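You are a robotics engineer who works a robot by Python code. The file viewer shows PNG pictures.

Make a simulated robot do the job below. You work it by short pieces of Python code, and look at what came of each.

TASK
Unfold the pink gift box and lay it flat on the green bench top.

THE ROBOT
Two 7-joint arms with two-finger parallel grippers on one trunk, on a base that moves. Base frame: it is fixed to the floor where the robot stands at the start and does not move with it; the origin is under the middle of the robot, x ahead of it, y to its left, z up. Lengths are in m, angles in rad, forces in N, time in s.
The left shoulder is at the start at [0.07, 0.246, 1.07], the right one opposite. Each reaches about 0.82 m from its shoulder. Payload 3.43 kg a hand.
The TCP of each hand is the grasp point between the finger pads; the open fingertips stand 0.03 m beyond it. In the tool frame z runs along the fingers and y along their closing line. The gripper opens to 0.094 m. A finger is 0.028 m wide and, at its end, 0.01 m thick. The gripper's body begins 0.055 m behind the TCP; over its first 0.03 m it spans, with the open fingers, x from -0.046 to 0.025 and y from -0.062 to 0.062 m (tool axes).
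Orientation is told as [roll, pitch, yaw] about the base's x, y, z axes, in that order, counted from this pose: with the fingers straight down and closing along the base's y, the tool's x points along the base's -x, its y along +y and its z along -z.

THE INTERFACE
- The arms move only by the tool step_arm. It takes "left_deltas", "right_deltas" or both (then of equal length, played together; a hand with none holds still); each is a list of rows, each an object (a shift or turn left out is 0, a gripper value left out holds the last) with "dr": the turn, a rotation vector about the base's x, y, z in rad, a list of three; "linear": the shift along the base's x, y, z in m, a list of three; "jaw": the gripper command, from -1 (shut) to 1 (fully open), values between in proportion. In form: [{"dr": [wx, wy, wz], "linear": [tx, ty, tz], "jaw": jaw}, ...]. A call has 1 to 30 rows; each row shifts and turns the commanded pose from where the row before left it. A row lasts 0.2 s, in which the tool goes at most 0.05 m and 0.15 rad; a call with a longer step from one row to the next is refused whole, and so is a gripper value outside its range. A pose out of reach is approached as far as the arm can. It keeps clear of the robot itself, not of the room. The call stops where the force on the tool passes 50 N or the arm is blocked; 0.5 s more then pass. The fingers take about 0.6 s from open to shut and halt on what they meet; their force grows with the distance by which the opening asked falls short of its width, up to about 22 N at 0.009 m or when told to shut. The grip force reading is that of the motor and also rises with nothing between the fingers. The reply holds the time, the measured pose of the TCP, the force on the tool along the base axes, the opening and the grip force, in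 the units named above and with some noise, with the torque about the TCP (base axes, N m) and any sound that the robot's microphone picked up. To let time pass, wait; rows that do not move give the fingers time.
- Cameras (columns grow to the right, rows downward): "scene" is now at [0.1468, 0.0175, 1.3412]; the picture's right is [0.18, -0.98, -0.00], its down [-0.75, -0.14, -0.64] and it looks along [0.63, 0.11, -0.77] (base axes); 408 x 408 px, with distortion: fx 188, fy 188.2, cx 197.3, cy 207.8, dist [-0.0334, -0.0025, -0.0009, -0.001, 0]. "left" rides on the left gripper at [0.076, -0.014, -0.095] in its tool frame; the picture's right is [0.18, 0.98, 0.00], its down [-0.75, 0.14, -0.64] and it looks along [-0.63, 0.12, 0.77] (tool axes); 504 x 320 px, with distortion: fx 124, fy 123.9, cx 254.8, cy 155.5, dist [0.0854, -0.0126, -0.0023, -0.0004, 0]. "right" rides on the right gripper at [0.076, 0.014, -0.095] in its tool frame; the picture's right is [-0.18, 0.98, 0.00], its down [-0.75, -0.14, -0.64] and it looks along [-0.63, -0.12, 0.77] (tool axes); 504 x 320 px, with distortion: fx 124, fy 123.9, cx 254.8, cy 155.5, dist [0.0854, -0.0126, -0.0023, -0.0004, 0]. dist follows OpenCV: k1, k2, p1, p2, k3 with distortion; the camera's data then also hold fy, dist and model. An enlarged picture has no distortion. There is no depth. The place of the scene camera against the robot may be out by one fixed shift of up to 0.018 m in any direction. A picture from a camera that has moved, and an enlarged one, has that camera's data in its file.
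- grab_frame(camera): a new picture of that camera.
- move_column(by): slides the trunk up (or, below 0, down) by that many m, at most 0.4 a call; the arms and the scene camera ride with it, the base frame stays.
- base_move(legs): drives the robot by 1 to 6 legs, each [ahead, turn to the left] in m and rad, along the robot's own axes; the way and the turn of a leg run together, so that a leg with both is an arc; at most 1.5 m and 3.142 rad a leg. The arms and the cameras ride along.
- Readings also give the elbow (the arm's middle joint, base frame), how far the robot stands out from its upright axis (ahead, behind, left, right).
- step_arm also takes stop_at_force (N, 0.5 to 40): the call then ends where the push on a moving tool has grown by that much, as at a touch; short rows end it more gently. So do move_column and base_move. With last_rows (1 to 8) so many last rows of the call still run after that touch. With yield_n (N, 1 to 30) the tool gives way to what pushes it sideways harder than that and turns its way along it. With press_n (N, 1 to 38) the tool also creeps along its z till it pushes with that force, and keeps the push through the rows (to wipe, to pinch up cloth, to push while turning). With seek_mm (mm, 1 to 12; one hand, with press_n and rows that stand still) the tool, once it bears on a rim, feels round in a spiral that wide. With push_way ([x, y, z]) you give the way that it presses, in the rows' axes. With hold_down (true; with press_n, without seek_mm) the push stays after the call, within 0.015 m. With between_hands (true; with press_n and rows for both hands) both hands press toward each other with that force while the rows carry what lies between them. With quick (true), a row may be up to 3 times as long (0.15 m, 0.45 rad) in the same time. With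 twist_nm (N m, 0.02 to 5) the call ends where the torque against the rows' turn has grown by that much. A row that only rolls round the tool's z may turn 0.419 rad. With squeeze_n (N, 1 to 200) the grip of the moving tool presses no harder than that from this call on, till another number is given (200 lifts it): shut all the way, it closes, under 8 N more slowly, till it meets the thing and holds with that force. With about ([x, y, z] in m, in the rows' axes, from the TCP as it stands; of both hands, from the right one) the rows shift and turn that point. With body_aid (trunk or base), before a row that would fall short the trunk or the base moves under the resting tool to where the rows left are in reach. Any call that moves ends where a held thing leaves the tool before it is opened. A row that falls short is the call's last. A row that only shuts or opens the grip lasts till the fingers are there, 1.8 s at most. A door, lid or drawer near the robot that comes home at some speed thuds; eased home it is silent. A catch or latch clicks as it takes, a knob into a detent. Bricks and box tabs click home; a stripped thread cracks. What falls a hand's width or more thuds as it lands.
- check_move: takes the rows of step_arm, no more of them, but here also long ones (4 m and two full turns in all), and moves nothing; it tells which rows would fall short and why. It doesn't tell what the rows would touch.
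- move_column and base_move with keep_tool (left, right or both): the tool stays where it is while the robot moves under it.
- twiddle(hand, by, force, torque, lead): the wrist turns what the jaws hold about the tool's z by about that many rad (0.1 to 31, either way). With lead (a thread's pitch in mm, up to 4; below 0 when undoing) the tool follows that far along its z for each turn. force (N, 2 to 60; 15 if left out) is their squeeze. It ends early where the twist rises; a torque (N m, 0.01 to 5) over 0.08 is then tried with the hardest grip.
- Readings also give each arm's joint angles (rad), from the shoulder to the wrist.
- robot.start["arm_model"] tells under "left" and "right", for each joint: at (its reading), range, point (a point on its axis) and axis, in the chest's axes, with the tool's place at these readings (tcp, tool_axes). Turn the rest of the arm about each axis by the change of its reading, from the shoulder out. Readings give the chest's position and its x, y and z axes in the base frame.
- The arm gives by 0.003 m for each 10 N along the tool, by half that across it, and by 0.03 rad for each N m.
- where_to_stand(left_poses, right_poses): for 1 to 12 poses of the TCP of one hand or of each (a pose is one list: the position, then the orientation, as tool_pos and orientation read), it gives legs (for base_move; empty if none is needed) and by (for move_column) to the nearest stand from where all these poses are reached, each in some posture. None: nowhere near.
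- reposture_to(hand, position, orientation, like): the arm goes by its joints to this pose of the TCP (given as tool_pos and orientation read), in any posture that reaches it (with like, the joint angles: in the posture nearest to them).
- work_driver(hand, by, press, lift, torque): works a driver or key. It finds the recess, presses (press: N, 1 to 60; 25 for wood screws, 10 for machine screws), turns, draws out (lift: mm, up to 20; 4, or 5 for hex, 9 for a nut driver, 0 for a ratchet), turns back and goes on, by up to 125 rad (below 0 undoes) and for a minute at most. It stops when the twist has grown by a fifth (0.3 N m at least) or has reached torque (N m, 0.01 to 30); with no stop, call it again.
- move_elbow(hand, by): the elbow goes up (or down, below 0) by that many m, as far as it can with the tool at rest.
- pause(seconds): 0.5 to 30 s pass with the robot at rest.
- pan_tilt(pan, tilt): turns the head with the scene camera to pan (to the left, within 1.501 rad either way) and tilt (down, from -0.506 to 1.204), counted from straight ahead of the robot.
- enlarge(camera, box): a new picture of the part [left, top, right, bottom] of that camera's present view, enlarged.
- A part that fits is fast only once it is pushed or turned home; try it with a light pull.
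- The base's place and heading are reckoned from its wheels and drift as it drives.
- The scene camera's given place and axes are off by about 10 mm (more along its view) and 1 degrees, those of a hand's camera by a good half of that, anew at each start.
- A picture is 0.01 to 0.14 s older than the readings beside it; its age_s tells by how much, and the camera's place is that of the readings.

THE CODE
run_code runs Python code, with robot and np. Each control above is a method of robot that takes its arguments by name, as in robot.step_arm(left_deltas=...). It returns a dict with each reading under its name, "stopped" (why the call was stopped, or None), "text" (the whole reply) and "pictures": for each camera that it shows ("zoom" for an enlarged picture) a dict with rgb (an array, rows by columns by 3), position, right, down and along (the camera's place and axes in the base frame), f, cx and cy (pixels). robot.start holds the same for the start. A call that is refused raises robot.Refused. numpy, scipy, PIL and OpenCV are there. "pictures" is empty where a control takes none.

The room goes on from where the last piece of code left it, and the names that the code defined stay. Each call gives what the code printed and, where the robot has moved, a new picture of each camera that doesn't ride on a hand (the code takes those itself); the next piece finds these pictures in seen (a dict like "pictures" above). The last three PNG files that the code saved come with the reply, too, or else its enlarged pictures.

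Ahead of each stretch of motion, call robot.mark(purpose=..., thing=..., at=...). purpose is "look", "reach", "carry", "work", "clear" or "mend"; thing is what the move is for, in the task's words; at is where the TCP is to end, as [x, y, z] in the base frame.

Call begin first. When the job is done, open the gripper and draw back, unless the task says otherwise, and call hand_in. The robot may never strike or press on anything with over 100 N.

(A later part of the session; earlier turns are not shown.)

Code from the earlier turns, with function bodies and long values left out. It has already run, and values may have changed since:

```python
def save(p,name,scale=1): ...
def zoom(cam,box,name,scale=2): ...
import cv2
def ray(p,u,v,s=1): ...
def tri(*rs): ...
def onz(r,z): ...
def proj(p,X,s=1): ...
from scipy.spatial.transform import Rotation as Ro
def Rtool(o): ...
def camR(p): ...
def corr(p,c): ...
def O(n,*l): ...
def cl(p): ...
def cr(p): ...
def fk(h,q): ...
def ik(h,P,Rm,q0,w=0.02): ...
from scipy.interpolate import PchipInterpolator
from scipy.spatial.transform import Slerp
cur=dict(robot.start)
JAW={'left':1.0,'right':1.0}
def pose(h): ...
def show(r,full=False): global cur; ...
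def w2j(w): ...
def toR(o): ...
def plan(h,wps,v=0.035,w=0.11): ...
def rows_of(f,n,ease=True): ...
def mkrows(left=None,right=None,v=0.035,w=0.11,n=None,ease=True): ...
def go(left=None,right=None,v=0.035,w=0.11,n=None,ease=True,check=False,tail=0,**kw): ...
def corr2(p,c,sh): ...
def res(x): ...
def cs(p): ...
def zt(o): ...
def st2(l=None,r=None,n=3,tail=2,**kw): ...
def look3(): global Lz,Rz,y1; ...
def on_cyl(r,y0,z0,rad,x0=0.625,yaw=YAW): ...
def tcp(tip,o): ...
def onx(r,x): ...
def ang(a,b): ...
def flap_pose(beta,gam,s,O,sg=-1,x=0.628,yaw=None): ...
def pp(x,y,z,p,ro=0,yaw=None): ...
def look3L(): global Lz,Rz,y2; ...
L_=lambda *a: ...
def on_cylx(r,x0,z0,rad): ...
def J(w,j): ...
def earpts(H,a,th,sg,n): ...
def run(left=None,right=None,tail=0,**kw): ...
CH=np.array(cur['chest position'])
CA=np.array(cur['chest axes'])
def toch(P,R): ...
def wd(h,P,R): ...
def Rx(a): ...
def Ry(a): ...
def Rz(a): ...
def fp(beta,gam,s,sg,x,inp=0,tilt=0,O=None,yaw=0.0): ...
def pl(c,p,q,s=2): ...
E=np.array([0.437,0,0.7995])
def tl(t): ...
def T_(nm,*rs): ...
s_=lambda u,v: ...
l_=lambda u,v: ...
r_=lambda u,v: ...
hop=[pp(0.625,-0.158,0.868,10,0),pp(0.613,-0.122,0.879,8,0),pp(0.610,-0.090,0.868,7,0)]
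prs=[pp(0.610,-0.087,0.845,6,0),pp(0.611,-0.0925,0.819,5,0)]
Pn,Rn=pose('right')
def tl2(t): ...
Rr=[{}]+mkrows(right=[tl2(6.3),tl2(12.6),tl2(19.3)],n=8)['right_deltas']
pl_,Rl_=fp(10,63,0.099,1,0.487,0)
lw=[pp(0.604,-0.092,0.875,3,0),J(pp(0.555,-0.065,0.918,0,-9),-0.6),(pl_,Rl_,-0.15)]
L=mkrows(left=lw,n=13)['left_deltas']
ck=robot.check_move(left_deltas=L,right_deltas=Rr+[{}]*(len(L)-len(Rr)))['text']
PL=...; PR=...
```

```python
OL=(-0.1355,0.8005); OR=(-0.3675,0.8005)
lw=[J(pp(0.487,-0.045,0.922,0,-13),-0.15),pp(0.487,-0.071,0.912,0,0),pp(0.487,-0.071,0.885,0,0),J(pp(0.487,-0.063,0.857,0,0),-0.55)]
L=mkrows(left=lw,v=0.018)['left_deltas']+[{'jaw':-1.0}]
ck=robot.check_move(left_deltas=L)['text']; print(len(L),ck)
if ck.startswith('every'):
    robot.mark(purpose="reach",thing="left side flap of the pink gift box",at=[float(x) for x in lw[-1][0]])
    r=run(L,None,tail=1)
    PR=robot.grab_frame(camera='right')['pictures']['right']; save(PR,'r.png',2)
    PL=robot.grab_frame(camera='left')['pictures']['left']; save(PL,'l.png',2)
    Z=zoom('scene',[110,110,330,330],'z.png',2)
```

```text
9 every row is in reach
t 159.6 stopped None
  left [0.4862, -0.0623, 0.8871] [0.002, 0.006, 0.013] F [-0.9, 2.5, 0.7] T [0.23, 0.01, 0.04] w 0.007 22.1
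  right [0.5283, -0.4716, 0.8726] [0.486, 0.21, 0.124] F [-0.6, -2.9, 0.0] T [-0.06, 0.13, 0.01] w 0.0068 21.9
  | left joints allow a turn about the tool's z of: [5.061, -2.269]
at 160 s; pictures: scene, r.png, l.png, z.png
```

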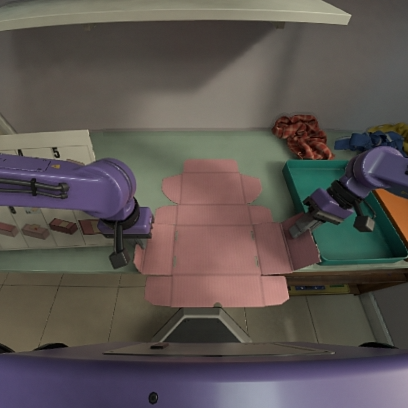

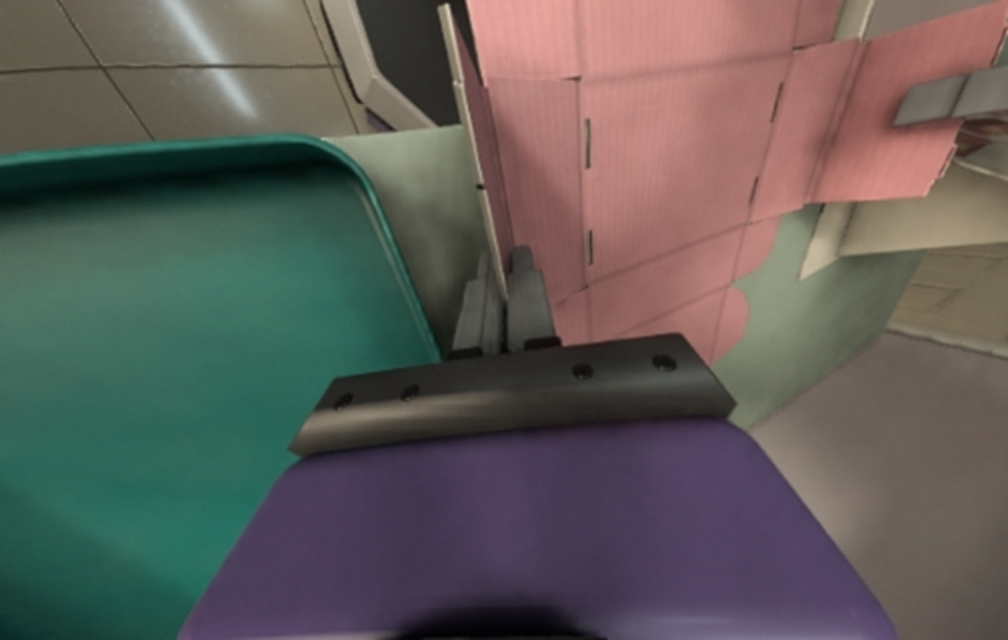

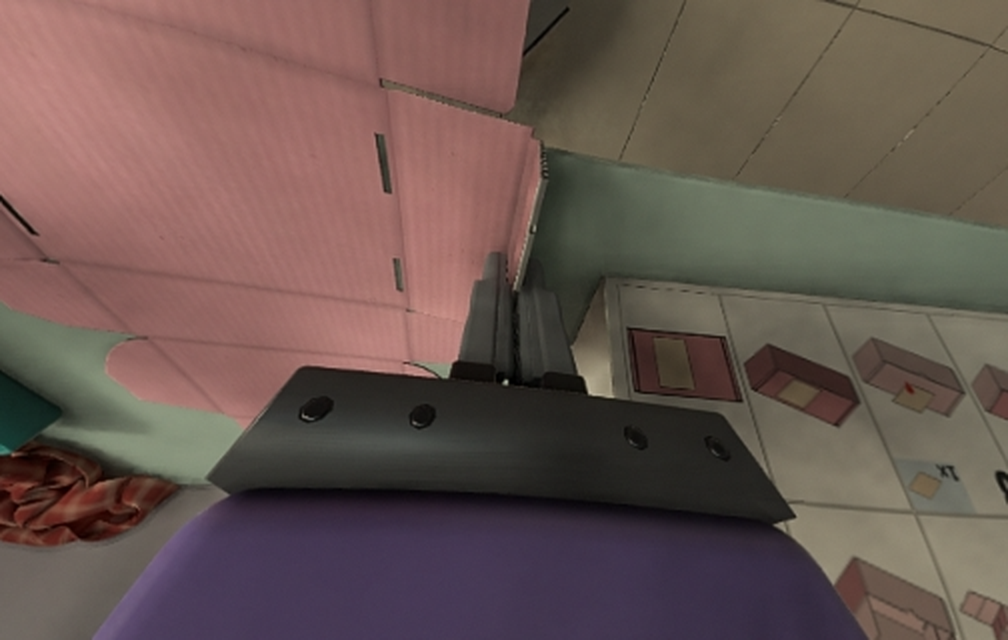

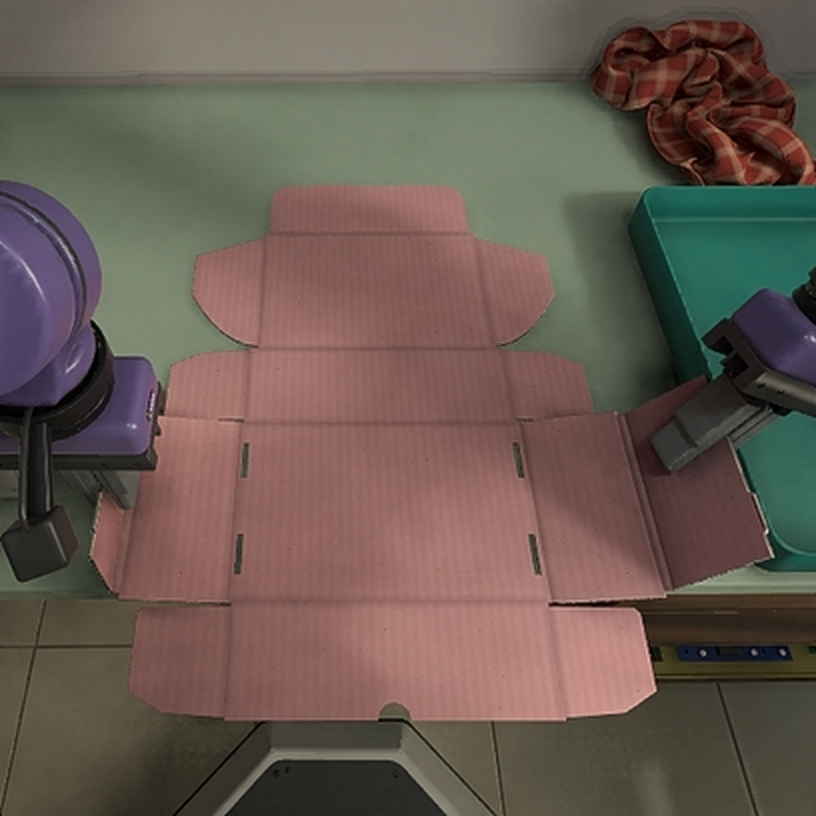

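```python
SF=T_('L spine front',s_(119,599),l_(533,127),r_(860,41))
HF=T_('L hinge front',s_(227,602),r_(791,49),l_(382,85))
print('betaL',np.degrees(np.arctan2(SF[2]-HF[2],SF[1]-HF[1])))
G0={}
for h,sg,b0 in (('left',1,13.0),('right',-1,10.0)):
    P,R=pose(h); yv=R[:,1]; g=90-sg*(-np.degrees(np.arctan2(yv[2],yv[1]))); G0[h]=(P,R,b0,g,sg); print(h,P,g)
OO={'left':np.array([-0.1365,0.8005]),'right':np.array([-0.3683,0.8005])}
def Spt(h,b,g):
    sg=G0[h][4]; b,g=np.radians([b,g]); m=(b+g)/2
    return np.array([0,OO[h][0]+sg*(0.0742*np.cos(b)+0.0068*np.cos(m)),OO[h][1]+0.0742*np.sin(b)+0.0068*np.sin(m)])
def hp(h,b,g,d=(0,0,0),yaw=0,c=(0.5,-0.2524,0)):
    P,R,b0,g0,sg=G0[h]; T=Rx(sg*(g-g0))
    X=Spt(h,b,g)+T@(P-Spt(h,b0,g0)); Rm=T@R
    Y=Rz(yaw); c=np.array(c); return (c+Y@(X-c)+np.array(d),Y@Rm,None)
for h in G0:
    P,R,b0,g0,sg=G0[h]; D_=P-Spt(h,b0,g0); e=np.array([0,sg*np.cos(np.radians(g0)),np.sin(np.radians(g0))]); print(h,'s',D_@e,'off',np.cross(D_,e)[0])
ob={'left':[hp('left',32,76),hp('left',52,58),hp('left',72,39),hp('left',88,22)],'right':[hp('right',31,58),hp('right',52,49),hp('right',72,36),hp('right',88,22)]}
for h in ob:
    for w in ob[h]: print(h,w[0].round(3),round(wd(h,w[0],w[1]),3),'wrist',(w[0]-0.19*w[1][:,2]).round(3))
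go(left=ob['left'],right=ob['right'],n=18,check=True)
```

```text
L spine front [ 0.425  -0.0611  0.8101] [0.0011, 0.0011, 0.0022]
L hinge front [ 0.4247 -0.1376  0.7984] [0.002, 0.0016, 0.0012]
betaL 8.695502877424802
left [ 0.4862 -0.0623  0.8871] 90.11459916197994
right [ 0.5283 -0.4716  0.8726] 62.81479345800619
left s 0.06458718877401676 off -0.0021968556640817446
right s 0.060393477388186144 off 0.003189708819536636
left [ 0.486 -0.056  0.909] 0.265 wrist [ 0.487 -0.01   1.093]
left [ 0.486 -0.055  0.92 ] 0.264 wrist [0.487 0.046 1.082]
left [ 0.486 -0.061  0.919] 0.272 wrist [0.487 0.087 1.039]
left [ 0.486 -0.071  0.906] 0.29 wrist [0.487 0.105 0.978]
right [ 0.528 -0.466  0.896] 0.356 wrist [ 0.574 -0.563  1.053]
right [ 0.528 -0.456  0.912] 0.36 wrist [ 0.574 -0.576  1.051]
right [ 0.528 -0.442  0.915] 0.367 wrist [ 0.574 -0.591  1.024]
right [ 0.528 -0.43   0.906] 0.378 wrist [ 0.574 -0.6    0.975]
every row is in reach
at 160 s; pictures: scene
```

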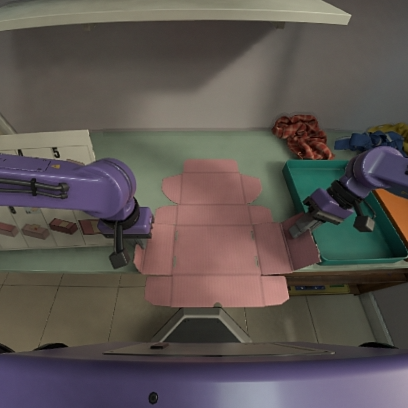

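```python
G0['left']=(G0['left'][0],G0['left'][1],10.0,G0['left'][3],1)
ob={'left':[hp('left',31,76),hp('left',52,58),hp('left',72,39),hp('left',88,22)],'right':[hp('right',31,58),hp('right',52,49),hp('right',72,36),hp('right',88,22)]}
def even(h,wps,n):
    """rows through waypoints at equal parameter spacing, so both hands stay in step"""
    P,R=pose(h); Ps=[P]+[np.array(w[0]) for w in wps]; Rs=[R]+[toR(w[1]) for w in wps]; s=np.linspace(0,1,len(Ps))
    f1=PchipInterpolator(s,np.array(Ps)); f2=Slerp(s,Ro.from_matrix(np.array(Rs)))
    rows=rows_of(lambda t:(f1(t),f2(t).as_matrix(),JAW[h]),n)
    for q in rows: q.pop('jaw')
    return rows
L=even('left',ob['left'],18); Rr=even('right',ob['right'],18)
ck=robot.check_move(left_deltas=L,right_deltas=Rr)['text']; print(ck)
if ck.startswith('every'):
    robot.mark(purpose="work",thing="side walls of the pink gift box",at=[float(x) for x in ob['right'][-1][0]])
    r=run(L,Rr,tail=1)
    PR=robot.grab_frame(camera='right')['pictures']['right']; save(PR,'r.png',2)
    PL=robot.grab_frame(camera='left')['pictures']['left']; save(PL,'l.png',2)
    Z=zoom('scene',[110,110,330,330],'z.png',2)
```

```text
every row is in reach
t 163.6 stopped None
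  left [0.4862, -0.0668, 0.9079] [-1.19, 0.008, 0.002] F [0.7, 1.6, 1.1] T [0.02, -0.08, -0.01] w 0.0066 21.7
  right [0.5292, -0.4288, 0.9059] [1.192, 0.083, 0.231] F [0.7, -0.6, 0.8] T [-0.13, 0.0, -0.06] w 0.0068 22.2
  | left joints allow a turn about the tool's z of: [4.189, -2.618]
  | right joints allow a turn about the tool's z of: [3.491, -3.316]
at 164 s; pictures: scene, r.png, l.png, z.png
```

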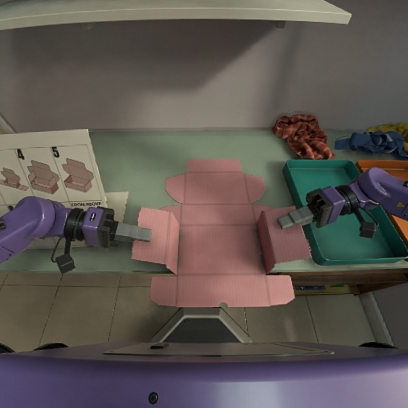

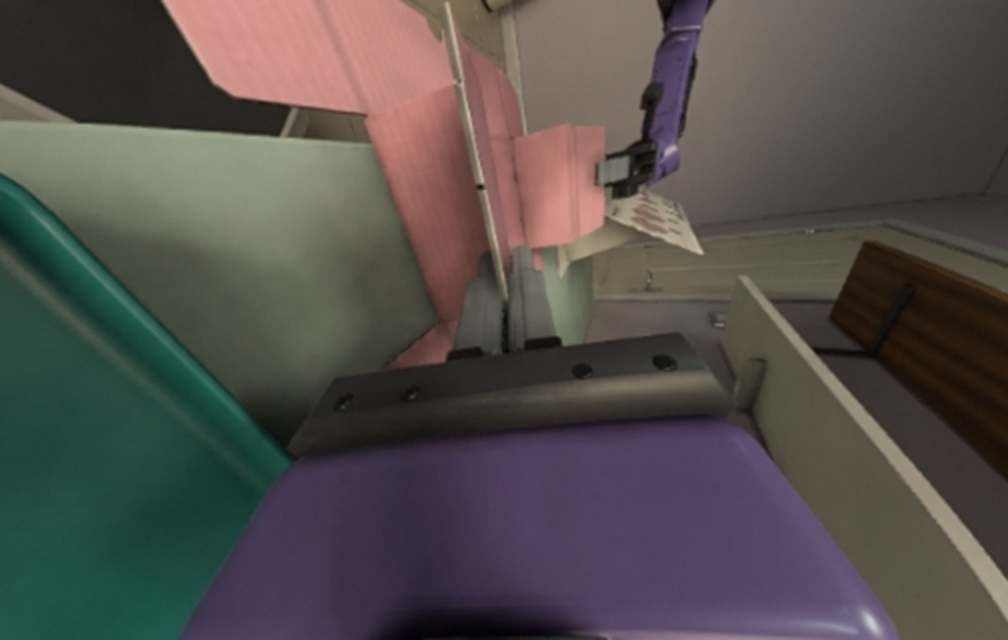

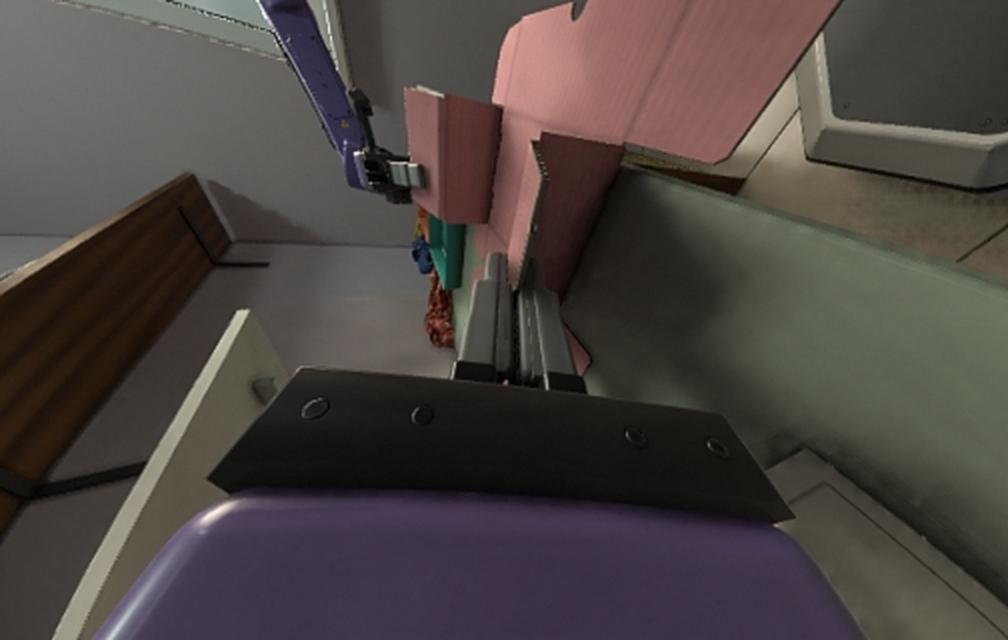

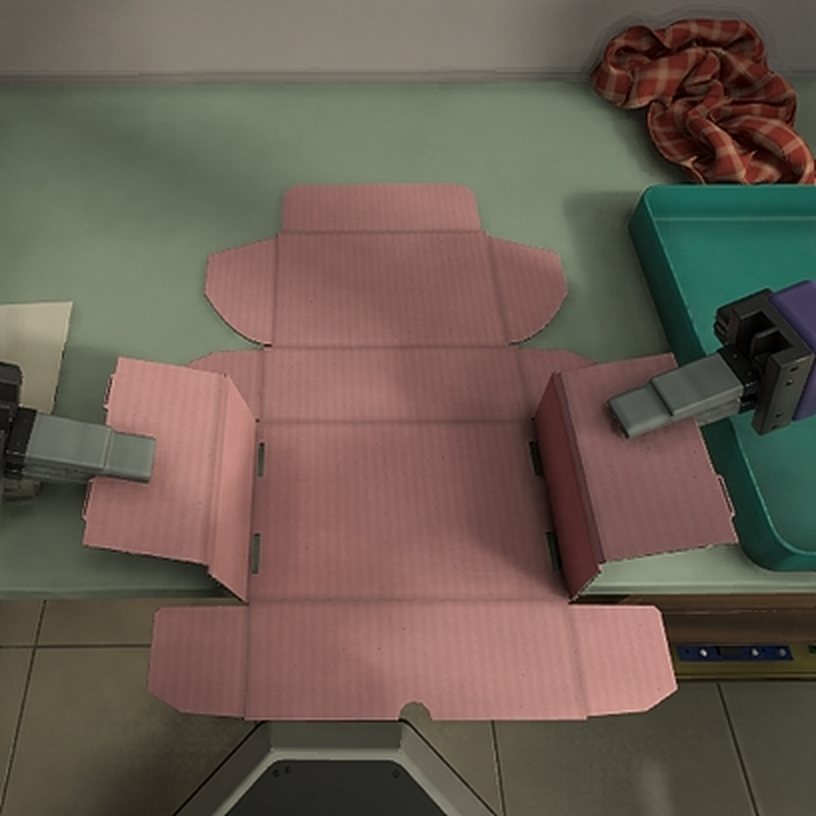

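```python
HFl=T_('L hinge front',s_(248,602),l_(623,146))
SFl=T_('L spine front',s_(210,566),l_(542,132),r_(569,124))
HFr=T_('R hinge front',s_(570,602),r_(365,115),l_(502,106))
SFr=T_('R spine front',s_(598,570),l_(443,93))
TFl=T_('L inner top front',s_(83,546),r_(605,127))
TFr=T_('R inner top front',s_(737,542),l_(405,89))
ang=lambda A,B,sg: np.degrees(np.arctan2(B[2]-A[2],sg*(B[1]-A[1])))
print('L',ang(HFl,SFl,1),ang(SFl,TFl,1),'R',ang(HFr,SFr,-1),ang(SFr,TFr,-1))
Zl=zoom('scene',[140,225,200,285],'z1.png',1);Zr=zoom('scene',[245,225,305,285],'z2.png',1)
```

```text
L hinge front [ 0.4254 -0.1516  0.8027] [0.0009, 0.0009]
L spine front [ 0.4267 -0.1351  0.8741] [0.0023, 0.0015, 0.0019]
R hinge front [ 0.4285 -0.3819  0.8026] [0.0018, 0.0013, 0.0021]
R spine front [ 0.4301 -0.3747  0.878 ] [0.0017, 0.0017]
L inner top front [ 0.4312 -0.0632  0.9061] [0.0008, 0.0008]
R inner top front [ 0.4387 -0.4462  0.9104] [0.0025, 0.0025]
L 76.98780242326762 23.99205717193428 R 95.45467569812686 24.377507411719847
at 164 s; pictures: z1.png, z2.png
```

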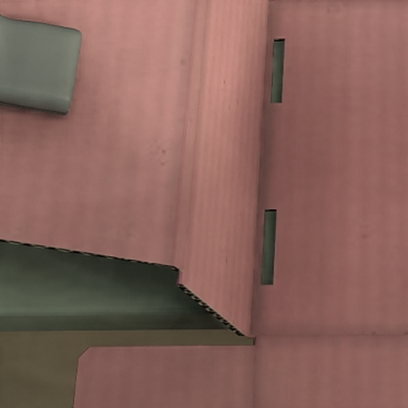

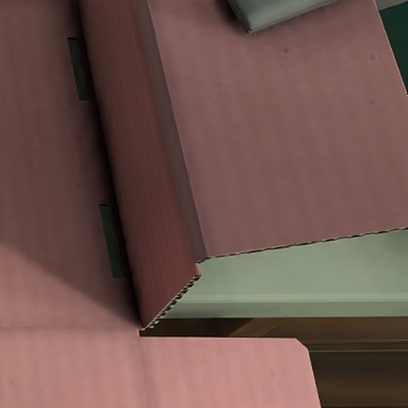

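```python
zz=0.802
Hq=[onz(s_(*uv),zz)[:2] for uv in ((248,602),(570,602),(258,421),(532,421))]
print(np.round(Hq,4)); c0=np.mean(Hq,0); ya=np.arctan2(-(Hq[0][0]-Hq[1][0]+Hq[2][0]-Hq[3][0]),(Hq[0][1]-Hq[1][1]+Hq[2][1]-Hq[3][1])); print('centre',c0,'yaw',ya)
def loc(p): d=np.array(p[:2])-c0; return np.array([d[0]*np.cos(ya)+d[1]*np.sin(ya),-d[0]*np.sin(ya)+d[1]*np.cos(ya)]).round(4)
for nm,uv in (('lidflapR a',(559,253)),('lidflapR b',(568,290)),('lidflapR c',(545,328)),('lidflapL a',(210,254)),('lidflapL b',(205,291)),('tuck R',(478,200)),('tuck R2',(462,184)),('tuck L',(284,200)),('tuck L2',(298,185)),('ear FR a',(661,609)),('ear FR b',(678,687)),('ear FR c',(657,710)),('ear FL a',(153,612)),('ear FL b',(148,686)),('ear FL c',(175,711)),('front L',(245,718)),('front R',(587,718))):
    print(nm,loc(onz(s_(*uv),0.80)))
for nm,uv,z in (('plate back R',(71,302),0.801),('plate side',(56,400),0.801),('wall',(300,83),0.7995),('wall',(550,84),0.7995),('tray foot back',(628,228),0.7995),('tray foot mid',(678,352),0.7995),('tray foot front',(752,548),0.7995),('cloth',(592,78),0.82),('cloth',(648,135),0.81),('edge',(100,596),0.7995),('edge',(700,597),0.7995)):
    print(nm,onz(s_(*uv),z))
print({k:cur[k] for k in cur if 'elbow' in k})
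```

```text
[[ 0.4247 -0.1514]
 [ 0.4276 -0.3804]
 [ 0.5703 -0.1492]
 [ 0.573  -0.3766]]
centre [ 0.4989 -0.2644] yaw 0.012269322953797122
lidflapR a [ 0.2609 -0.1725]
lidflapR b [ 0.2141 -0.1719]
lidflapR c [ 0.1696 -0.1421]
lidflapL a [0.2599 0.1714]
lidflapL b [0.213  0.1719]
tuck R [ 0.3352 -0.1022]
tuck R2 [ 0.3593 -0.0882]
tuck L [0.3354 0.1008]
tuck L2 [0.358  0.0866]
ear FR a [-0.077  -0.1795]
ear FR b [-0.1273 -0.177 ]
ear FR c [-0.141  -0.1591]
ear FL a [-0.0792  0.1811]
ear FL b [-0.1268  0.1779]
ear FL c [-0.1418  0.158 ]
front L [-0.1458  0.1116]
front R [-0.1457 -0.1121]
plate back R [0.6944 0.0338 0.801 ]
plate side [0.5889 0.0237 0.801 ]
wall [ 1.0349 -0.1702  0.7995]
wall [ 1.0361 -0.4726  0.7995]
tray foot back [ 0.7972 -0.51    0.7995]
tray foot mid [ 0.6455 -0.5184  0.7995]
tray foot front [ 0.4691 -0.5245  0.7995]
cloth [ 1.018  -0.5126  0.82  ]
cloth [ 0.929  -0.5593  0.81  ]
edge [ 0.4282 -0.0444  0.7995]
edge [ 0.4329 -0.4752  0.7995]
{'left_elbow': [0.2171, 0.3098, 1.0188], 'right_elbow': [0.3015, -0.7532, 1.0882]}
at 164 s; pictures: none, as the robot has not moved
```

```python
half=[(-0.146,0),(-0.146,0.113),(-0.142,0.159),(-0.127,0.180),(-0.077,0.182),(-0.0725,0.182),(-0.0725,0.192),(-0.067,0.270),(-0.04,0.2735),(0.04,0.2735),(0.067,0.270),(0.0725,0.192),(0.0725,0.182),(0.127,0.180),(0.142,0.159),(0.17,0.143),(0.214,0.173),(0.261,0.173),(0.287,0.106),(0.335,0.103),(0.352,0.098),(0.359,0.086),(0.359,0)]
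OUT=np.array(half+[(x,-y) for x,y in half[::-1]])
def dens(Pn,step=0.004):
    o=[]
    for a,b in zip(Pn[:-1],Pn[1:]):
        k=max(1,int(np.linalg.norm(b-a)/step)); o+= [a+(b-a)*t for t in np.arange(k)/k]
    return np.array(o)
OD=dens(OUT)
plate=np.array([(0.497,0.016),(0.589,0.023),(0.694,0.033),(0.66,0.40),(0.46,0.38)],np.float32)
tray=np.array([(0.455,-0.535),(0.47,-0.519),(0.645,-0.515),(0.80,-0.508),(0.835,-0.52),(0.835,-0.8),(0.455,-0.8)],np.float32)
cloth=np.array([(0.84,-0.55),(0.92,-0.545),(0.97,-0.51),(1.03,-0.505),(1.03,-0.8),(0.84,-0.8)],np.float32)
def world(Pn,cx,cy,yw): c,s=np.cos(yw),np.sin(yw); return Pn@np.array([[c,s],[-s,c]])+[cx,cy]
def marg(v,full=False):
    W=world(OD,*v); m={}
    for nm,pg in (('plate',plate),('tray',tray),('cloth',cloth)):
        m[nm]=min(-cv2.pointPolygonTest(pg*1000,(float(p[0]*1000),float(p[1]*1000)),True) for p in W)/1000
    m['wall']=1.032-W[:,0].max(); m['edge']=(W[:,0]-(0.434-0.014*W[:,1])).min()
    return m if full else min(m.values())
from scipy.optimize import minimize
for yd in (0,-10,-15,-20,-24,-28,-32,-36,-40,-45,-50):
    best=max((minimize(lambda v:-marg((v[0],v[1],np.radians(yd))),x0,method='Nelder-Mead',options=dict(xatol=3e-4,fatol=1e-4)) for x0 in ((0.665,-0.222),(0.68,-0.19))),key=lambda r:-r.fun)
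    print(yd,best.x.round(4),{k:round(v,3) for k,v in marg((*best.x,np.radians(yd)),True).items()})
```

```text
0 [ 0.6767 -0.2421] {'plate': -0.004, 'tray': -0.004, 'cloth': 0.1, 'wall': np.float64(-0.004), 'edge': np.float64(0.092)}
-10 [ 0.6698 -0.2421] {'plate': -0.007, 'tray': -0.007, 'cloth': 0.085, 'wall': np.float64(-0.006), 'edge': np.float64(0.063)}
-15 [ 0.6684 -0.2416] {'plate': -0.006, 'tray': -0.006, 'cloth': 0.071, 'wall': np.float64(-0.005), 'edge': np.float64(0.051)}
-20 [ 0.6656 -0.2364] {'plate': -0.0, 'tray': 0.002, 'cloth': 0.061, 'wall': np.float64(-0.0), 'edge': np.float64(0.039)}
-24 [ 0.66   -0.2324] {'plate': 0.009, 'tray': 0.009, 'cloth': 0.053, 'wall': np.float64(0.009), 'edge': np.float64(0.027)}
-28 [ 0.658  -0.2177] {'plate': 0.017, 'tray': 0.017, 'cloth': 0.059, 'wall': np.float64(0.017), 'edge': np.float64(0.02)}
-32 [ 0.6653 -0.2071] {'plate': 0.016, 'tray': 0.016, 'cloth': 0.059, 'wall': np.float64(0.016), 'edge': np.float64(0.023)}
-36 [ 0.6762 -0.202 ] {'plate': 0.013, 'tray': 0.013, 'cloth': 0.053, 'wall': np.float64(0.013), 'edge': np.float64(0.024)}
-40 [ 0.6869 -0.1964] {'plate': 0.012, 'tray': 0.012, 'cloth': 0.049, 'wall': np.float64(0.012), 'edge': np.float64(0.023)}
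-45 [ 0.6979 -0.1871] {'plate': 0.016, 'tray': 0.016, 'cloth': 0.042, 'wall': np.float64(0.016), 'edge': np.float64(0.021)}
-50 [ 0.7093 -0.172 ] {'plate': 0.021, 'tray': 0.027, 'cloth': 0.044, 'wall': np.float64(0.021), 'edge': np.float64(0.021)}
at 164 s; pictures: none, as the robot has not moved
```

```python
cc=(0.499,-0.2524,0)
def both(b,g,d,yw): return hp('left',b,g,d,yw,cc),hp('right',b,g,d,yw,cc)
Ws=[both(88,49,(0.004,0,0.009),0),both(88,74,(0.028,0.004,0.015),-3),both(88,80,(0.095,0.02,0.015),-16),both(88,80,(0.162,0.039,0.011),-28.7)]
for a_,b_ in Ws: print(a_[0].round(3),round(wd('left',a_[0],a_[1]),3),(a_[0]-0.19*a_[1][:,2]).round(3),'|',b_[0].round(3),round(wd('right',b_[0],b_[1]),3))
L=even('left',[w[0] for w in Ws],22); Rr=even('right',[w[1] for w in Ws],22)
print(robot.check_move(left_deltas=L,right_deltas=Rr)['text'])
robot.mark(purpose="work",thing="side walls of the pink gift box",at=[0.486,-0.083,0.909])
r=st2(l=(0,-0.016,0.001),n=3,tail=1)
PR=robot.grab_frame(camera='right')['pictures']['right']; PL=robot.grab_frame(camera='left')['pictures']['left']
Z=zoom('scene',[110,110,330,330],'z.png',2)
```

```text
[ 0.49  -0.089  0.944] 0.267 [0.491 0.036 1.087] | [ 0.532 -0.411  0.938] 0.353
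[ 0.521 -0.112  0.963] 0.321 [ 0.525 -0.06   1.146] | [ 0.549 -0.383  0.955] 0.37
[ 0.617 -0.106  0.964] 0.422 [ 0.627 -0.074  1.152] | [ 0.587 -0.362  0.956] 0.404
[ 0.711 -0.095  0.96 ] 0.517 [ 0.728 -0.067  1.148] | [ 0.626 -0.338  0.952] 0.434
every row is in reach
t 164.7 stopped None
  left [0.4862, -0.083, 0.9096] [-1.185, 0.006, 0.005] F [0.9, 1.8, 0.5] T [0.01, -0.06, -0.02] w 0.0066 22.2
  right [0.529, -0.429, 0.906] [1.192, 0.083, 0.231] F [0.1, -1.6, 0.0] T [-0.11, 0.04, -0.04] w 0.0068 22.3
  | left joints allow a turn about the tool's z of: [4.189, -2.618]
at 165 s; pictures: scene, z.png
```

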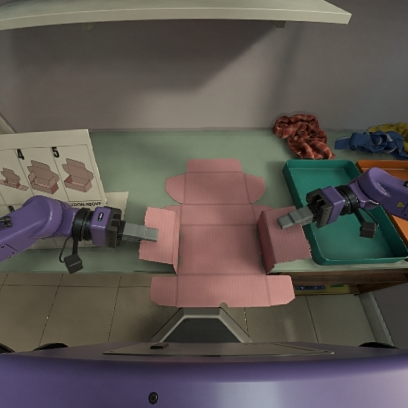

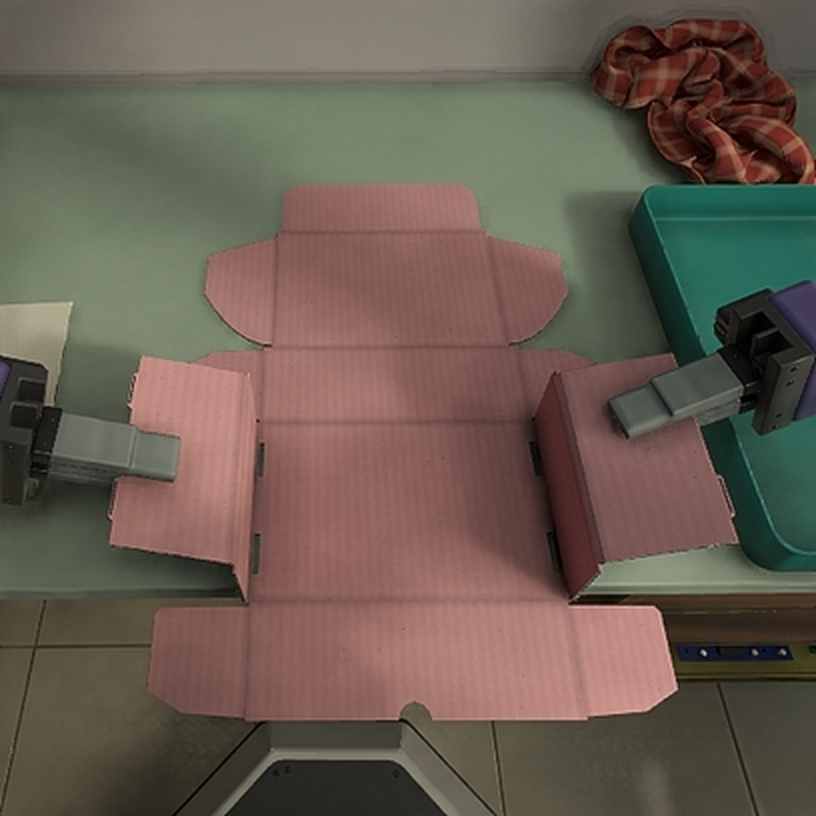

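```python
cz=np.linspace(0.8,1.065,28); cy=np.linspace(0,0.35,36)
CARD=np.array([[0.497+0.557*(z-0.8)-0.09*t,0.018+0.01*(z-0.8)/0.265+t,z] for z in cz for t in cy])
def segd(A,B,Pn=CARD):
    u=B-A; t=np.clip((Pn-A)@u/(u@u),0,1); return np.linalg.norm(Pn-A-t[:,None]*u,axis=1).min()
def simarm(h,wps,q=None,sub=4):
    q=np.array(cur[h+'_joint angles']) if q is None else q
    P,R=pose(h)
    for w in wps:
        P1,R1=np.array(w[0]),toR(w[1]); sl=Slerp([0,1],Ro.from_matrix([R,R1]))
        for t in np.linspace(0,1,sub+1)[1:]:
            q,e1,e2,_=ik(h,*toch(P+(P1-P)*t,sl(t).as_matrix()),q)
        pts=fk(h,q)[2]@CA+CH; P,R=P1,R1
        print(P1.round(3),'err',round(e1,4),'elbow',pts[3].round(3),'wrist',pts[5].round(3),'forearm-card',round(segd(pts[3],pts[5]),3),'hand-card',round(segd(pts[5],P1),3))
    return q
print(cur['left_elbow'],(fk('left',cur['left_joint angles'])[2]@CA+CH)[3])
q=simarm('left',[w[0] for w in Ws])
Ws2=[both(88,49,(0.004,0,0.009),0),both(88,76,(0.028,0.004,0.015),-3),both(89,88,(0.095,0.02,0.015),-16),both(89,88,(0.162,0.039,0.011),-28.7)]
q=simarm('left',[w[0] for w in Ws2])
```

```text
[0.236, 0.3095, 1.0372] [0.2337 0.3102 1.0382]
[ 0.49  -0.089  0.944] err 0.0 elbow [0.286 0.298 1.129] wrist [0.491 0.036 1.087] forearm-card 0.144 hand-card 0.121
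[ 0.521 -0.112  0.963] err 0.0 elbow [0.351 0.207 1.251] wrist [ 0.525 -0.06   1.146] forearm-card 0.169 hand-card 0.147
[ 0.617 -0.106  0.964] err 0.0 elbow [0.408 0.164 1.241] wrist [ 0.627 -0.074  1.152] forearm-card 0.13 hand-card 0.117
[ 0.711 -0.095  0.96 ] err 0.0 elbow [0.459 0.126 1.204] wrist [ 0.728 -0.067  1.148] forearm-card 0.106 hand-card 0.131
[ 0.49  -0.089  0.944] err 0.0 elbow [0.286 0.298 1.129] wrist [0.491 0.036 1.087] forearm-card 0.144 hand-card 0.121
[ 0.521 -0.115  0.964] err 0.0 elbow [0.354 0.198 1.258] wrist [ 0.525 -0.069  1.148] forearm-card 0.175 hand-card 0.15
[ 0.614 -0.117  0.965] err 0.0 elbow [0.412 0.134 1.259] wrist [ 0.617 -0.111  1.155] forearm-card 0.158 hand-card 0.141
[ 0.706 -0.105  0.961] err 0.0 elbow [0.456 0.109 1.22 ] wrist [ 0.71  -0.1    1.151] forearm-card 0.125 hand-card 0.145
at 165 s; pictures: none, as the robot has not moved
```

```python
Ws=[both(89,49,(0.004,-0.004,0.009),0),both(89,76,(0.028,0.002,0.015),-3),both(89,85,(0.095,0.02,0.015),-16),both(89,85,(0.160,0.037,0.010),-28.7)]
L=even('left',[w[0] for w in Ws],22); Rr=even('right',[w[1] for w in Ws],22)
ck=robot.check_move(left_deltas=L,right_deltas=Rr)['text']; print(ck)
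if ck.startswith('every'):
    robot.mark(purpose="carry",thing="pink gift box",at=[float(x) for x in Ws[-1][1][0]])
    r=run(L,Rr,tail=1)
    print(cur['left_elbow'],cur['right_elbow'])
    PR=robot.grab_frame(camera='right')['pictures']['right']; save(PR,'r.png',2)
    PL=robot.grab_frame(camera='left')['pictures']['left']; save(PL,'l.png',2)
    Z=zoom('scene',[100,90,320,310],'z.png',2)
```

```text
every row is in reach
t 169.7 stopped None
  left [0.7058, -0.104, 0.9592] [-0.09, 0.015, -0.481] F [1.8, 0.5, -0.3] T [0.14, 0.09, 0.07] w 0.0067 21.8
  right [0.6283, -0.3328, 0.9507] [0.093, 0.233, -0.461] F [-0.8, -1.2, 0.3] T [-0.1, -0.13, 0.08] w 0.0068 22.3
  | left joints allow a turn about the tool's z of: [4.538, -2.967]
  | right joints allow a turn about the tool's z of: [2.094, -5.76]
[0.4595, 0.1195, 1.2157] [0.4237, -0.5667, 1.2704]
at 170 s; pictures: scene, r.png, l.png, z.png
```

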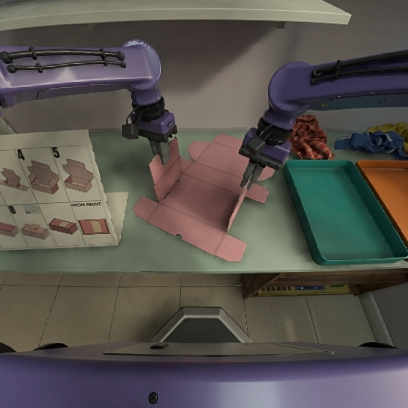

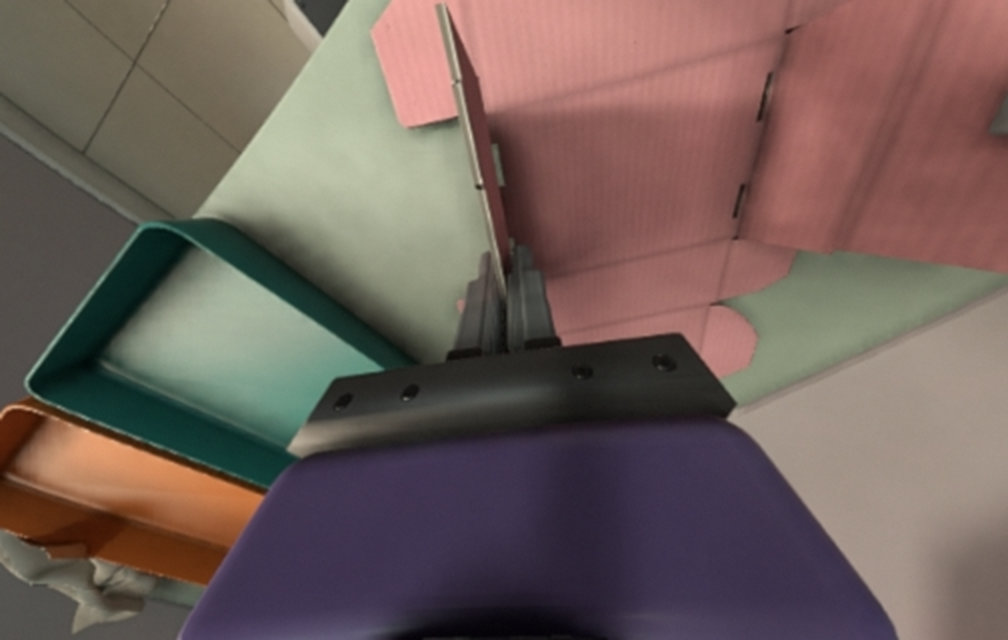

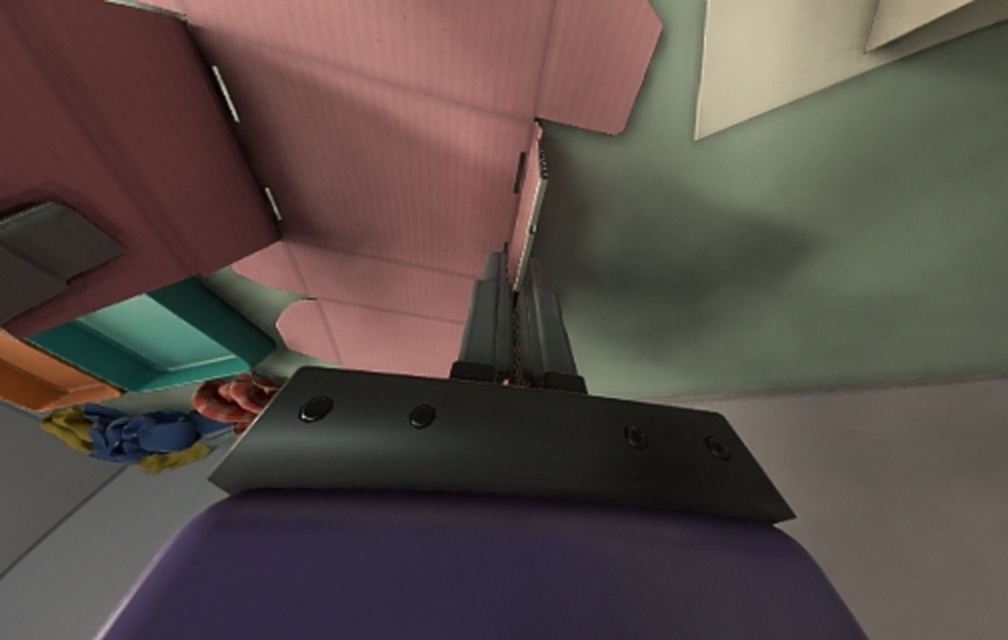

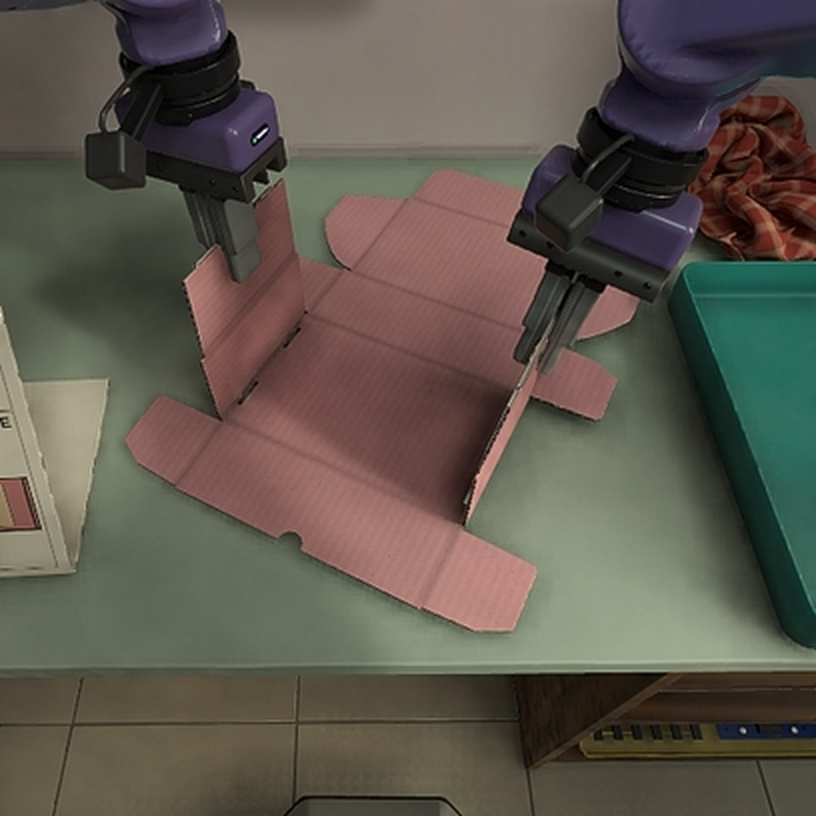

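```python
FLc=T_('hinge FL',s_(221,418),l_(537,121),r_(786,32))
BLc=T_('hinge BL',s_(305,313),r_(735,239))
FRc=T_('hinge FR',s_(464,526),l_(186,22))
LT=T_('wall top L',s_(349,269),r_(716,303))
EF=T_('ear FL',s_(160,396),l_(619,135))
ER=T_('ear FR',s_(537,570),r_(408,127))
LF=T_('lid flap L',s_(347,196),r_(750,366))
PB=T_('plate corner',s_(109,379),l_(696,141))
print('tuck L',onz(s_(440,170),0.801),onz(s_(462,173),0.801))
u=(FLc-FRc)[:2]; yw=np.arctan2(-u[0],u[1]); u2=(BLc-FLc)[:2]; print('yaw',np.degrees(yw),np.degrees(np.arctan2(u2[1],u2[0])))
cen=(FLc+FRc)[:2]/2+0.0728*np.array([np.cos(yw),np.sin(yw)]); print('centre',cen,(BLc+FRc)[:2]/2)
print({k:round(v,3) for k,v in marg((*cen,yw),True).items()})
```

```text
hinge FL [ 0.6459 -0.0792  0.8057] [0.0017, 0.002, 0.0033]
hinge BL [ 0.778  -0.1453  0.802 ] [0.0007, 0.0007]
hinge FR [ 0.542  -0.2852  0.8119] [0.0003, 0.0003]
wall top L [ 0.8316 -0.188   0.8111] [0.0004, 0.0004]
ear FL [ 0.6747 -0.02    0.8016] [0.0018, 0.0018]
ear FR [ 0.5073 -0.3376  0.808 ] [0.0012, 0.0012]
lid flap L [ 0.9578 -0.1829  0.8049] [0.0, 0.0]
plate corner [0.698  0.0345 0.7958] [0.001, 0.001]
tuck L [ 1.0123 -0.292   0.801 ] [ 1.0068 -0.3176  0.801 ]
yaw -26.76495810600598 -26.582397764350922
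centre [ 0.659 -0.215] [ 0.66   -0.2152]
{'plate': 0.011, 'tray': 0.024, 'cloth': 0.063, 'wall': np.float64(0.014), 'edge': np.float64(0.022)}
at 170 s; pictures: none, as the robot has not moved
```

```python
def rigid(h,d,yw,c):
    P,R=pose(h); Y=Rz(yw); c=np.array([c[0],c[1],0]); return c+Y@(P-c)+np.array(d),Y@R
dn={h:rigid(h,(-0.001,-0.003,-0.008),-1.3,cen) for h in ('left','right')}
L=even('left',[(*dn['left'],None)],3); Rr=even('right',[(*dn['right'],None)],3)
robot.mark(purpose="carry",thing="pink gift box",at=[float(x) for x in dn['right'][0]])
r=run(L,Rr)
ex=np.array([np.cos(np.radians(-28)),np.sin(np.radians(-28)),0]); ey=np.array([-ex[1],ex[0],0])
upl=[{'jaw':-0.45}]+[{'linear':[0,0,z]} for z in (0.008,0.014,0.016,0.013,0.006)]
robot.mark(purpose="reach",thing="inner faces of the side flaps of the pink gift box",at=[float(x) for x in dn['right'][0]+[0,0,0.057]])
r=run(upl,upl)
PR=robot.grab_frame(camera='right')['pictures']['right']; save(PR,'r.png',2)
PL=robot.grab_frame(camera='left')['pictures']['left']; save(PL,'l.png',2)
Z=zoom('scene',[100,90,320,310],'z.png',2)
```

```text
t 171.4 stopped None
  left [0.7061, -0.1083, 0.9537] [-0.091, 0.011, -0.502] F [-1.7, 2.3, 9.6] T [0.07, 0.03, 0.18] w 0.0067 21.6
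  right [0.6244, -0.3366, 0.9429] [0.091, 0.237, -0.481] F [-1.8, 0.4, -1.1] T [-0.22, -0.23, 0.16] w 0.0068 22.7
  | left joints allow a turn about the tool's z of: [4.538, -2.967]
  | right joints allow a turn about the tool's z of: [2.094, -5.76]
t 174.8 stopped None
  left [0.7063, -0.1092, 1.0079] [-0.087, 0.013, -0.506] F [0.0, 0.8, 1.1] T [0.0, 0.0, 0.0] w 0.0255 0.1
  right [0.6248, -0.3355, 0.9997] [0.09, 0.241, -0.491] F [-0.1, 0.6, -0.4] T [0.01, 0.02, -0.01] w 0.0258 0.0
  | left joints allow a turn about the tool's z of: [4.712, -2.967]
  | right joints allow a turn about the tool's z of: [2.094, -5.934]
at 175 s; pictures: scene, r.png, l.png, z.png
```

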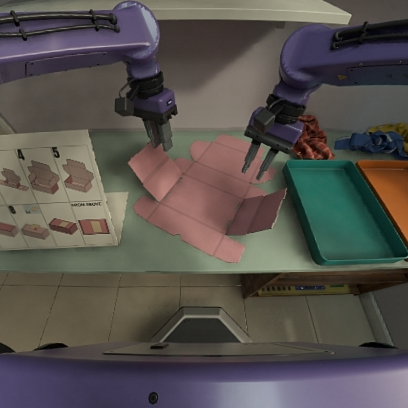

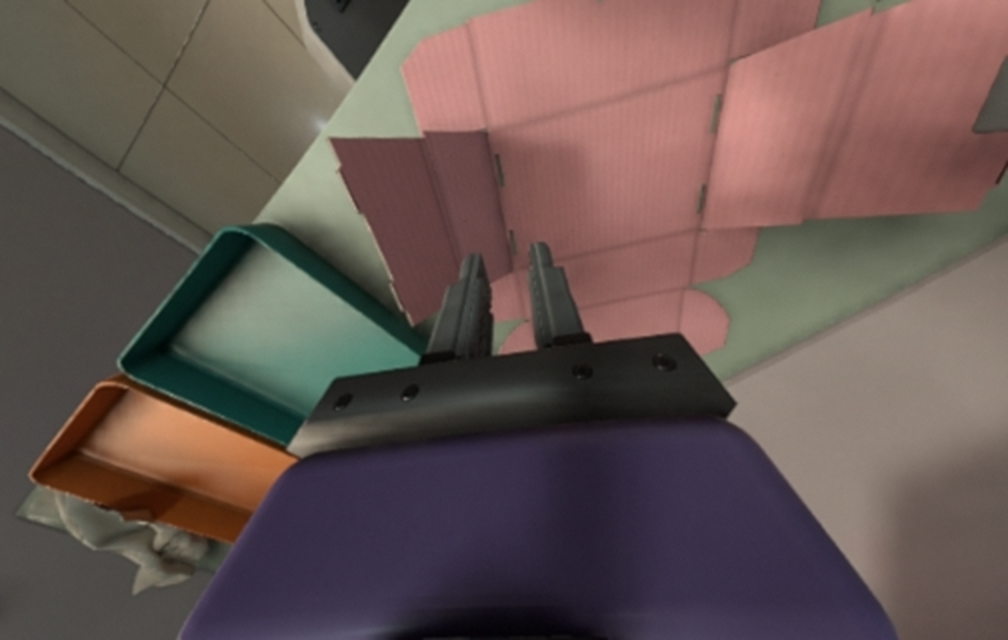

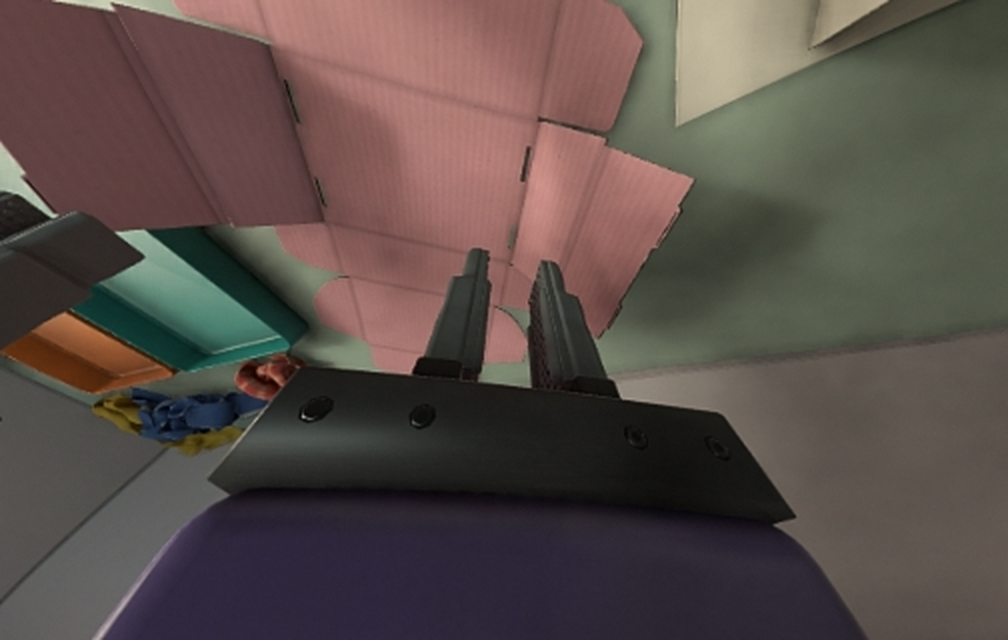

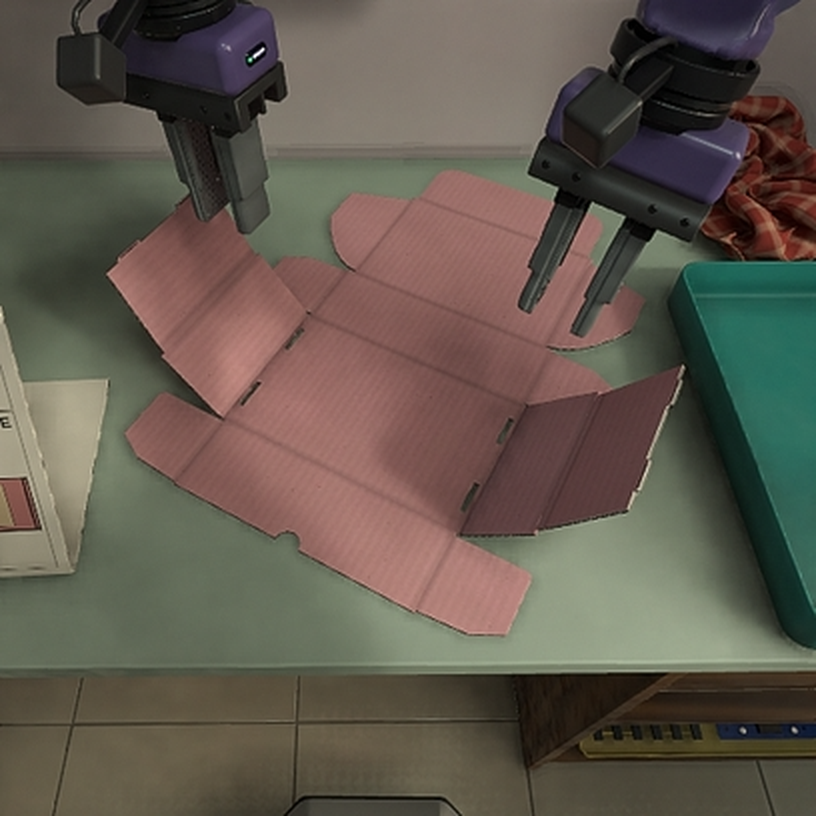

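```python
FLc=T_('hinge FL',s_(222,417),l_(538,121),r_(730,64))
BLc=T_('hinge BL',s_(309,314),r_(700,229),l_(511,265))
FRc=T_('hinge FR',s_(461,534),l_(270,45),r_(487,131))
BRc=T_('hinge BR',s_(527,405),l_(324,223))
SL=T_('spine L front',s_(163,355),l_(607,141),r_(869,11))
TL=T_('tip L front',s_(108,273),l_(695,180))
SR=T_('spine R front',s_(537,534),l_(112,5),r_(423,132))
TR=T_('tip R front',s_(628,511),r_(330,139))
u=(FLc-FRc+BLc-BRc)[:2]; yw=np.arctan2(-u[0],u[1]); cen=(FLc+FRc+BLc+BRc)[:2]/4; print(cen,np.degrees(yw),{k:round(v,3) for k,v in marg((*cen,yw),True).items()})
ex=np.array([np.cos(yw),np.sin(yw),0]); ey=np.array([-ex[1],ex[0],0])
an=lambda A,B,sg: np.degrees(np.arctan2(B[2]-A[2],sg*(B-A)@ey)).round(1)
print('L',an(FLc,SL,1),an(SL,TL,1),'R',an(FRc,SR,-1),an(SR,TR,-1))
```

```text
hinge FL [ 0.6501 -0.0791  0.802 ] [0.0015, 0.0008, 0.002]
hinge BL [ 0.7813 -0.1485  0.7976] [0.0004, 0.0026, 0.0023]
hinge FR [ 0.5395 -0.283   0.7989] [0.0017, 0.0018, 0.0022]
hinge BR [ 0.6689 -0.3527  0.8013] [0.0003, 0.0003]
spine L front [ 0.6768 -0.0327  0.8543] [0.0018, 0.0013, 0.0023]
tip L front [ 0.7007 -0.0024  0.927 ] [0.0015, 0.0015]
spine R front [ 0.5144 -0.3293  0.8547] [0.0009, 0.0013, 0.0017]
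tip R front [ 0.4996 -0.3698  0.9226] [0.0007, 0.0007]
[ 0.66   -0.2158] -28.65372327598469 {'plate': 0.02, 'tray': 0.016, 'cloth': 0.059, 'wall': np.float64(0.016), 'edge': np.float64(0.021)}
L 44.3 62.4 R 46.7 57.9
at 175 s; pictures: none, as the robot has not moved
```

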